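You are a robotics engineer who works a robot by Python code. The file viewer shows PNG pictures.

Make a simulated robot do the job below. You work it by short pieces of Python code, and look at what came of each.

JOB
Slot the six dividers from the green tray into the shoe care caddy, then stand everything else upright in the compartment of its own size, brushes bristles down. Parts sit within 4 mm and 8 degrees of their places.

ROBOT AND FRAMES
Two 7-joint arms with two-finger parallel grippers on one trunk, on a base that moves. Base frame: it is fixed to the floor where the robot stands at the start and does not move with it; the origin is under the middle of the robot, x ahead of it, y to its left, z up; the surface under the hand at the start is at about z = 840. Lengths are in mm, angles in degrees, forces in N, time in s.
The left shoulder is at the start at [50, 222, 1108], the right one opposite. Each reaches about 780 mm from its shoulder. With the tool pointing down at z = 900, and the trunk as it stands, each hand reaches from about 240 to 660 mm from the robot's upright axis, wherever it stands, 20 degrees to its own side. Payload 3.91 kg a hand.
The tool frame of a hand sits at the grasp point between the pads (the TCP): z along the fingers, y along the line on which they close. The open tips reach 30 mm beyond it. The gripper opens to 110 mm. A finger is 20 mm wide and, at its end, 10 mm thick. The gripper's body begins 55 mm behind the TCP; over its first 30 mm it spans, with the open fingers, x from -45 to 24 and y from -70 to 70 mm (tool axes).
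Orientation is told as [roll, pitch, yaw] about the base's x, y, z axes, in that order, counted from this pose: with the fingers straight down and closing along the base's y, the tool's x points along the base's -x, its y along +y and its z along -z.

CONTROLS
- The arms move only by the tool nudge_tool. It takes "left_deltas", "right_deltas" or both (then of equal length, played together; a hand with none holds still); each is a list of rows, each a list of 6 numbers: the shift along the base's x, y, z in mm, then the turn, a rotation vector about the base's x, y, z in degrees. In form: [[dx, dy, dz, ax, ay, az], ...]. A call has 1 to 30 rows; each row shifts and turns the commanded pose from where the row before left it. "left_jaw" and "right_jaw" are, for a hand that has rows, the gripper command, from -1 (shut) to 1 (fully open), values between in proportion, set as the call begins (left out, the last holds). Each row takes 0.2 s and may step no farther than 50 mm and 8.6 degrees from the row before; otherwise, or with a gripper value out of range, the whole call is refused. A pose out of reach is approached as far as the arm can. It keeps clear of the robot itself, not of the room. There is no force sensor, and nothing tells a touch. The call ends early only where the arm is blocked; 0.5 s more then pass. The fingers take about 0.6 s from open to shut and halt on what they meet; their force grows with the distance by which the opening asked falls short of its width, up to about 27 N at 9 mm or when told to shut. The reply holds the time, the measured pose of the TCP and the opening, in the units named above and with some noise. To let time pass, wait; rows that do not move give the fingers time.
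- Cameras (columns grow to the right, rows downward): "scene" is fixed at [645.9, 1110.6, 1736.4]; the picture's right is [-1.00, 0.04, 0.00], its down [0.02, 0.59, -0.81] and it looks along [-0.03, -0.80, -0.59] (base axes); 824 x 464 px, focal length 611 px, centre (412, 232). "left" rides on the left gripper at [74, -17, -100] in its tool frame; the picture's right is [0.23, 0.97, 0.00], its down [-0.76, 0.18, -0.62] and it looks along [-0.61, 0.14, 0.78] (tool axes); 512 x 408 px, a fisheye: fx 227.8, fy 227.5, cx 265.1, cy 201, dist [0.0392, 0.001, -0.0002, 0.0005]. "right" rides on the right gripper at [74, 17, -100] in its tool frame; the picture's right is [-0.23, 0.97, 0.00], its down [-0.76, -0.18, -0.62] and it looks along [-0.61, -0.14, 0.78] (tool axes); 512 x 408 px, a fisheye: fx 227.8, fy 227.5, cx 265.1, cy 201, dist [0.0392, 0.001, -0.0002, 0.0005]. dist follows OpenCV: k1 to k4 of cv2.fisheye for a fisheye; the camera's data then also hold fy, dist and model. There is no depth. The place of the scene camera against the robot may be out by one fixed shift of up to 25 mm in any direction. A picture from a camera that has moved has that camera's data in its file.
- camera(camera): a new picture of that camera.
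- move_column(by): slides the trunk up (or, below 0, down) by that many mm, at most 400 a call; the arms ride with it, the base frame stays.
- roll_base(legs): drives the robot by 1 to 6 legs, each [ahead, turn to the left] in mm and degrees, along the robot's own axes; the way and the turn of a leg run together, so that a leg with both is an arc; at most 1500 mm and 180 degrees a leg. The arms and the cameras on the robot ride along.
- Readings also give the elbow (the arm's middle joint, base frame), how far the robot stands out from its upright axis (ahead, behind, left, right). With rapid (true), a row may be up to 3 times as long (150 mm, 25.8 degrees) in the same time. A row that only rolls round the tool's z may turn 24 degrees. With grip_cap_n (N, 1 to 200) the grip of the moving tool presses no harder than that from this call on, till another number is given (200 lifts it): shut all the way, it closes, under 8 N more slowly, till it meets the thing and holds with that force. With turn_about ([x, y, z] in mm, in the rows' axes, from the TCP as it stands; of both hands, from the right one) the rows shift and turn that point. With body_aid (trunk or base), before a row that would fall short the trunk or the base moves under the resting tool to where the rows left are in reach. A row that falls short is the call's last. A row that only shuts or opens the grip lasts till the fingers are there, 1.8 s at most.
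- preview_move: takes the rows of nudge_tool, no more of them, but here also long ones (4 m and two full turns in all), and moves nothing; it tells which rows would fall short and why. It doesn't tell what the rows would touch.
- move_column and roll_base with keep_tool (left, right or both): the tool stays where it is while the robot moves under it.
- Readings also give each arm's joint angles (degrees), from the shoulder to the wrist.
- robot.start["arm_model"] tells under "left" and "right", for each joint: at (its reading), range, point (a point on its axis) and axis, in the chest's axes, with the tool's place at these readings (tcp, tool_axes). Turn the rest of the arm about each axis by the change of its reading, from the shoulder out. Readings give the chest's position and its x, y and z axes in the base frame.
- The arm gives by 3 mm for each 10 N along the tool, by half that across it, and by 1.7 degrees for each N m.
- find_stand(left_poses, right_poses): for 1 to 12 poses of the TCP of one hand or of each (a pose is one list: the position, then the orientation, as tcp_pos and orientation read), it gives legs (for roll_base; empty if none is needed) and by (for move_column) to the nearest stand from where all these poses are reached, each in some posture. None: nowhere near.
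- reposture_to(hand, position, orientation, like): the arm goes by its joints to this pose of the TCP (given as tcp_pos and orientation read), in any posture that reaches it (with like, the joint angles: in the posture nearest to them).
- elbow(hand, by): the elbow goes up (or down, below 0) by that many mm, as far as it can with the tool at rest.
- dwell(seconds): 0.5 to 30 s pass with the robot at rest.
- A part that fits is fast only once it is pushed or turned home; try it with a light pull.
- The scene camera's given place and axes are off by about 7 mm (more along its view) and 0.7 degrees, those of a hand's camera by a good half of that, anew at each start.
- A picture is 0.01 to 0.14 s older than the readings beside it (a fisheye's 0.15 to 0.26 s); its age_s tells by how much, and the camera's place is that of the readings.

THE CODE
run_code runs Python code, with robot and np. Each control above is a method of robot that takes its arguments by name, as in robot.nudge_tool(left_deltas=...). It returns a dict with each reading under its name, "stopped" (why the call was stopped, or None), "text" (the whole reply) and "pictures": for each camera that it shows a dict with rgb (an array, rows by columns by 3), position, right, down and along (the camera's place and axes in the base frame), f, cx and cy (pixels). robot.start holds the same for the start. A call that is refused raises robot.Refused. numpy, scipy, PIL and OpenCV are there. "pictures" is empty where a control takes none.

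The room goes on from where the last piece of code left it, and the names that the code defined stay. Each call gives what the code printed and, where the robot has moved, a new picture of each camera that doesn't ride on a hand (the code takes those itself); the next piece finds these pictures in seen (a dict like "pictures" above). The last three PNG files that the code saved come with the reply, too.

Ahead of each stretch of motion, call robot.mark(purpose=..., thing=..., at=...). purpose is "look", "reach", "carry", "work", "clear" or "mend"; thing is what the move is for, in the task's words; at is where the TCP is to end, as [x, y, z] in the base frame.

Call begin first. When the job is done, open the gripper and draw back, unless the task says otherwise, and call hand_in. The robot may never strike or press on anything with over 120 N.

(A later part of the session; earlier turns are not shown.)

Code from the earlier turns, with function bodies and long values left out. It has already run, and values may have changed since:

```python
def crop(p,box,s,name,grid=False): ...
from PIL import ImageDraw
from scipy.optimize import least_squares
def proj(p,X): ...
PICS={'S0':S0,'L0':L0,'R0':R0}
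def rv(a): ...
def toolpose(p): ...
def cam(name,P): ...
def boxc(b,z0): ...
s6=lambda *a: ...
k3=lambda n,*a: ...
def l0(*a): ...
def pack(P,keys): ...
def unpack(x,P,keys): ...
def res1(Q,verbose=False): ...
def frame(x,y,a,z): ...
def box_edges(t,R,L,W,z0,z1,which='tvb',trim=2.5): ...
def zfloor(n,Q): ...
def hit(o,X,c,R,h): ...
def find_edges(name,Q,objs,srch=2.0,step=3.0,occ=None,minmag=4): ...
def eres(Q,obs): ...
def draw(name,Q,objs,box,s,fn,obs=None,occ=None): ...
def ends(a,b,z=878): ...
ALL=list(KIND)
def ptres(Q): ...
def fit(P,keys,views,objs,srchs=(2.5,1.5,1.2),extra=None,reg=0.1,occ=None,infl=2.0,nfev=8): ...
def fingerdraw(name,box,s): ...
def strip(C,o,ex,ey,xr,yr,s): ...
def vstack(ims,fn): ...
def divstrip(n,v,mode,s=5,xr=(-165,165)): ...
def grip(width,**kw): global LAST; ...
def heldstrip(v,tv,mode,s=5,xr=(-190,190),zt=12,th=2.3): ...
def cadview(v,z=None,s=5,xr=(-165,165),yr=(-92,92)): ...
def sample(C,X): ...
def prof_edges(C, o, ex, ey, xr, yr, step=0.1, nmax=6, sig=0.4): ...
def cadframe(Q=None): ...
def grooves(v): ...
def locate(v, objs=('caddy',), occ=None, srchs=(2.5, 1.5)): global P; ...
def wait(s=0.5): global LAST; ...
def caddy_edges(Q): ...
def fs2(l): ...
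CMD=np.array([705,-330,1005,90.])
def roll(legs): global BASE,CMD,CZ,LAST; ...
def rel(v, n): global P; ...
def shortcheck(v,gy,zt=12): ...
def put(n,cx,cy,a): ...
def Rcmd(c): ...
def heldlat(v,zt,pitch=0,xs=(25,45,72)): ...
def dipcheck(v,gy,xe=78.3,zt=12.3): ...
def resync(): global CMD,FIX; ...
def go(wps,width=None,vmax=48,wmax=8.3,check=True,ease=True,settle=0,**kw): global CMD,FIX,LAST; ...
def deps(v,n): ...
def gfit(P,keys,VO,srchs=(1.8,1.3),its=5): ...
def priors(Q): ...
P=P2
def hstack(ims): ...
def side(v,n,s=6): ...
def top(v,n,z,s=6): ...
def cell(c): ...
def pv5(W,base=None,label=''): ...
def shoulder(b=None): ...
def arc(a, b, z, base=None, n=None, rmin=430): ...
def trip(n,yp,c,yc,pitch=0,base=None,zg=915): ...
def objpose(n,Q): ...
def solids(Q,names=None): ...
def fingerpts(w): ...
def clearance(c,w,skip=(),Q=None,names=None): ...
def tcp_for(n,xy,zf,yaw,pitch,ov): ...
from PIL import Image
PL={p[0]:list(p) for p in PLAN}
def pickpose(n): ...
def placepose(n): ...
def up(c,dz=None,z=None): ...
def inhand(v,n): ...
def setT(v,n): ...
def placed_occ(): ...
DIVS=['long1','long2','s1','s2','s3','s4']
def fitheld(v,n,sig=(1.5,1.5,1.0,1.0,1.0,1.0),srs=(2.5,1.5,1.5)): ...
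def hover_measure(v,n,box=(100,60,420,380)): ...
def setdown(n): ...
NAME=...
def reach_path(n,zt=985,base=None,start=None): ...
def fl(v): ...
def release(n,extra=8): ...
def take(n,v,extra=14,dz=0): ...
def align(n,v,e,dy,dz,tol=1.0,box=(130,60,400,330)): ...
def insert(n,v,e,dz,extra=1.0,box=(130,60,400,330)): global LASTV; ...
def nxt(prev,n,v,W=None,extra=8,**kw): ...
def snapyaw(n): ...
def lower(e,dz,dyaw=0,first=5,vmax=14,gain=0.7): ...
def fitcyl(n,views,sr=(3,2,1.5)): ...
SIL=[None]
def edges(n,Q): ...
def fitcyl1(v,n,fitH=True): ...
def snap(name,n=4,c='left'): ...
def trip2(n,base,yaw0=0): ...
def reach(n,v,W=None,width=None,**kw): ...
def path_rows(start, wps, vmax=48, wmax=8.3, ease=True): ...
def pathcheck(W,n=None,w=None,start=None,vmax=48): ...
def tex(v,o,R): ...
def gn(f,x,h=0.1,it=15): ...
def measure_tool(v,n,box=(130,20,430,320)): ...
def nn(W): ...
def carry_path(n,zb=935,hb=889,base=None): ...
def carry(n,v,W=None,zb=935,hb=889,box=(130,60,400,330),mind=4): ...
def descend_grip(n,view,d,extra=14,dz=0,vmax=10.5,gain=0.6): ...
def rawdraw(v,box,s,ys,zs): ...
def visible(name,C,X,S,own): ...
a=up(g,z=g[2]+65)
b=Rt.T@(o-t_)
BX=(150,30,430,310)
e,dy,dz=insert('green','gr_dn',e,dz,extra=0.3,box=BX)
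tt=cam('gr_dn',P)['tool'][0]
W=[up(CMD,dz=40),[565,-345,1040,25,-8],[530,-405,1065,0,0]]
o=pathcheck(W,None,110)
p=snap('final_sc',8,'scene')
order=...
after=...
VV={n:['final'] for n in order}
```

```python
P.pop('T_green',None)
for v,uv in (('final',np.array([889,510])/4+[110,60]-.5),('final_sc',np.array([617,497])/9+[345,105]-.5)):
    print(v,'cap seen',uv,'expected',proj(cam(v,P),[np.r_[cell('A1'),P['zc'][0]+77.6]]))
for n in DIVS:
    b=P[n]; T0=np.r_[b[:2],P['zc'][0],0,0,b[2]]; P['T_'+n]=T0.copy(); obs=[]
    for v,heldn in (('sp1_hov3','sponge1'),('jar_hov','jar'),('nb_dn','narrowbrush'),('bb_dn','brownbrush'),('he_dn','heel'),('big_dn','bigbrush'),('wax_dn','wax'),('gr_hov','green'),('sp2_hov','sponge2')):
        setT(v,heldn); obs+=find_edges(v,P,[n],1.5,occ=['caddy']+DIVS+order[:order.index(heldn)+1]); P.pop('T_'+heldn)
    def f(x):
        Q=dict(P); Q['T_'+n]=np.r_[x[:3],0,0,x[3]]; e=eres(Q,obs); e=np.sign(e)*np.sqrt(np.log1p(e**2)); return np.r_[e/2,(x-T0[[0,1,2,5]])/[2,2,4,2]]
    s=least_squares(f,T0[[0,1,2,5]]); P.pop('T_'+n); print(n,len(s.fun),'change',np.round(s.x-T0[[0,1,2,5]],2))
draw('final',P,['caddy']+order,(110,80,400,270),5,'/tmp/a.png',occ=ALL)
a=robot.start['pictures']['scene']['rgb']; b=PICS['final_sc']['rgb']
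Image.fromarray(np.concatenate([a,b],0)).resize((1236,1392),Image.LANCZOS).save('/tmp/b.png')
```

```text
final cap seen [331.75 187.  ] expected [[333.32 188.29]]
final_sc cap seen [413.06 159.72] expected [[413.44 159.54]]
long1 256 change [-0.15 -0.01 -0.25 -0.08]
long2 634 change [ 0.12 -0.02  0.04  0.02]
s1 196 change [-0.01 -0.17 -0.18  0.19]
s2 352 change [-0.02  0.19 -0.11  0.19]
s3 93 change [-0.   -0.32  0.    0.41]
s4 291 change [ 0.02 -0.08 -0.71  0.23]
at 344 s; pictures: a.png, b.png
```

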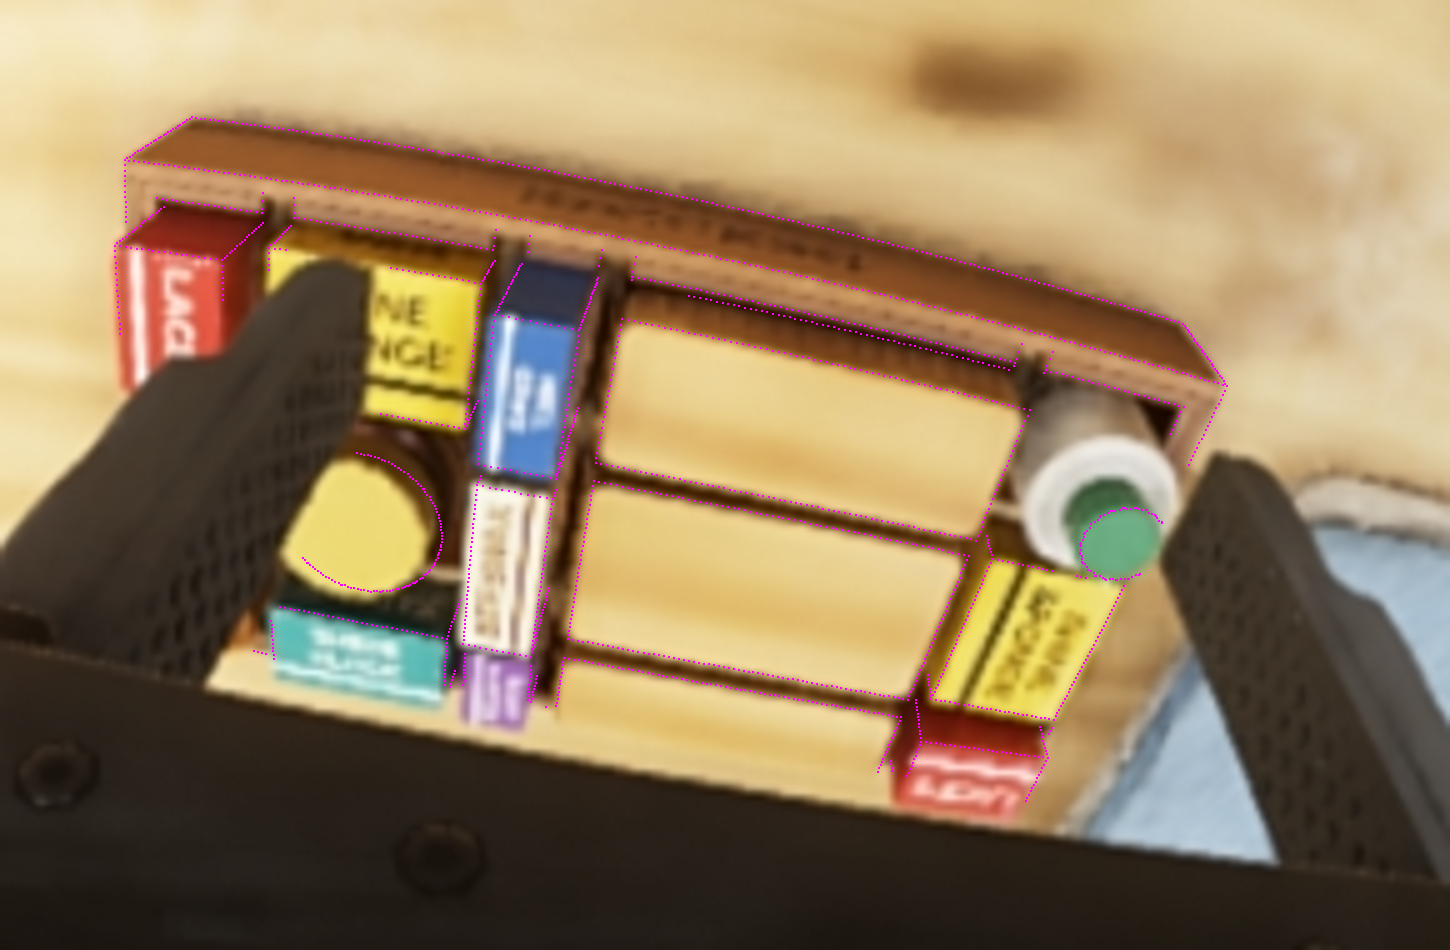

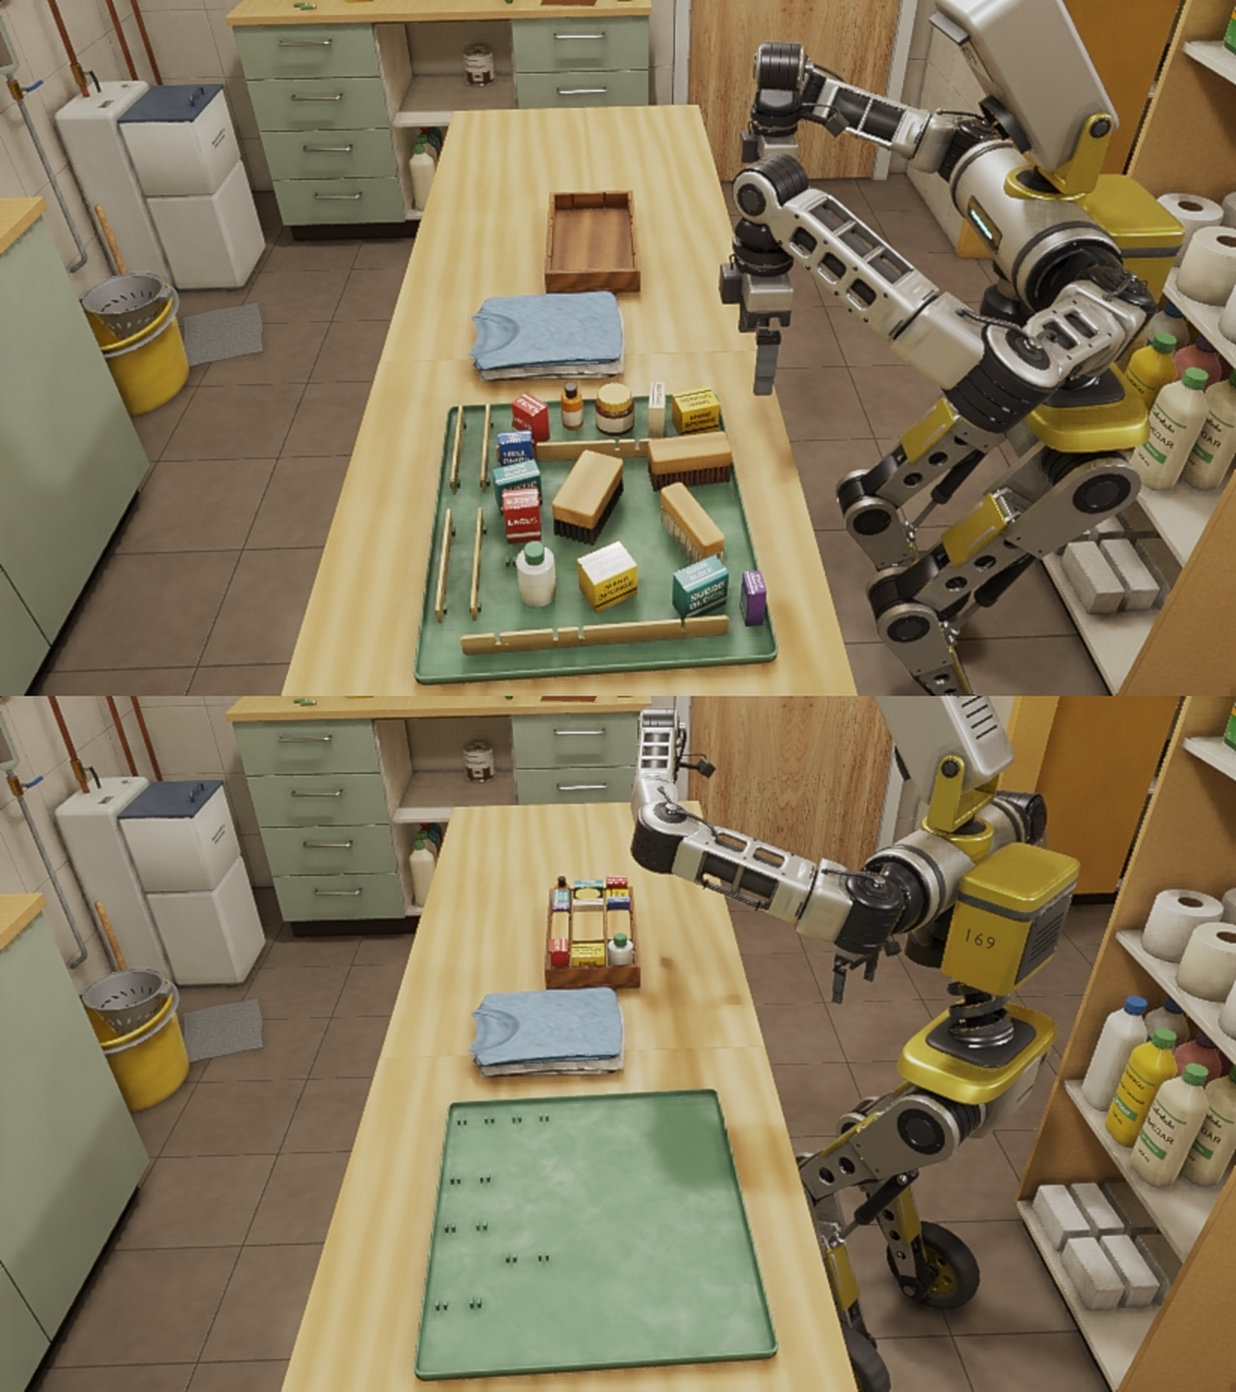

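```python
P['jar'][:2]=cell('B4'); P['jar'][5]=54.7
ims=[]
for v in ('wax_hov','wax_dn','big_dn','final'):
    C=cam(v,P); c=proj(C,[np.r_[cell('B4'),905]])[0]; h=45 if v!='final' else 25
    box=(int(c[0]-h),int(c[1]-h),int(c[0]-h)+2*h,int(c[1]-h)+2*h); s_=540/(2*h)
    im=Image.fromarray(C['rgb']).crop(box).resize((540,540),Image.BICUBIC); d_=ImageDraw.Draw(im)
    X=np.array([[*(cell('B4')+23.6*np.array([np.cos(a),np.sin(a)])),P['zc'][0]+54.7] for a in np.arange(0,6.28,.08)])
    for u,w in (proj(C,X)+.5-box[:2])*s_: d_.ellipse([u-1,w-1,u+1,w+1],fill=(255,0,255))
    ims.append(im)
o=Image.new('RGB',(1080,1080))
for i,im in enumerate(ims): o.paste(im,(540*(i%2),540*(i//2)))
o.save('/tmp/a.png')
```

```text
at 344 s; pictures: a.png
```

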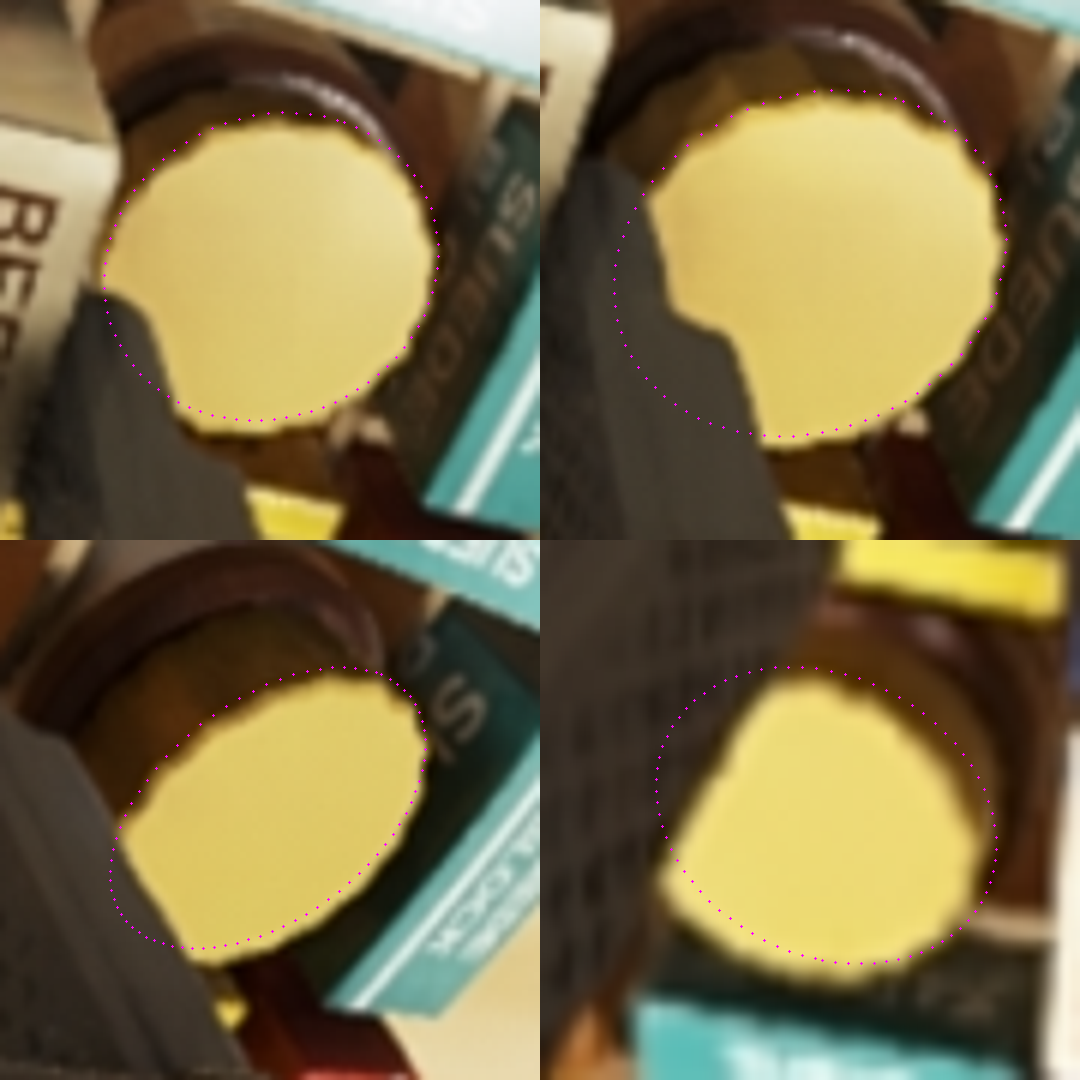

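Request:
hand_in()

```text
Handed in.
```

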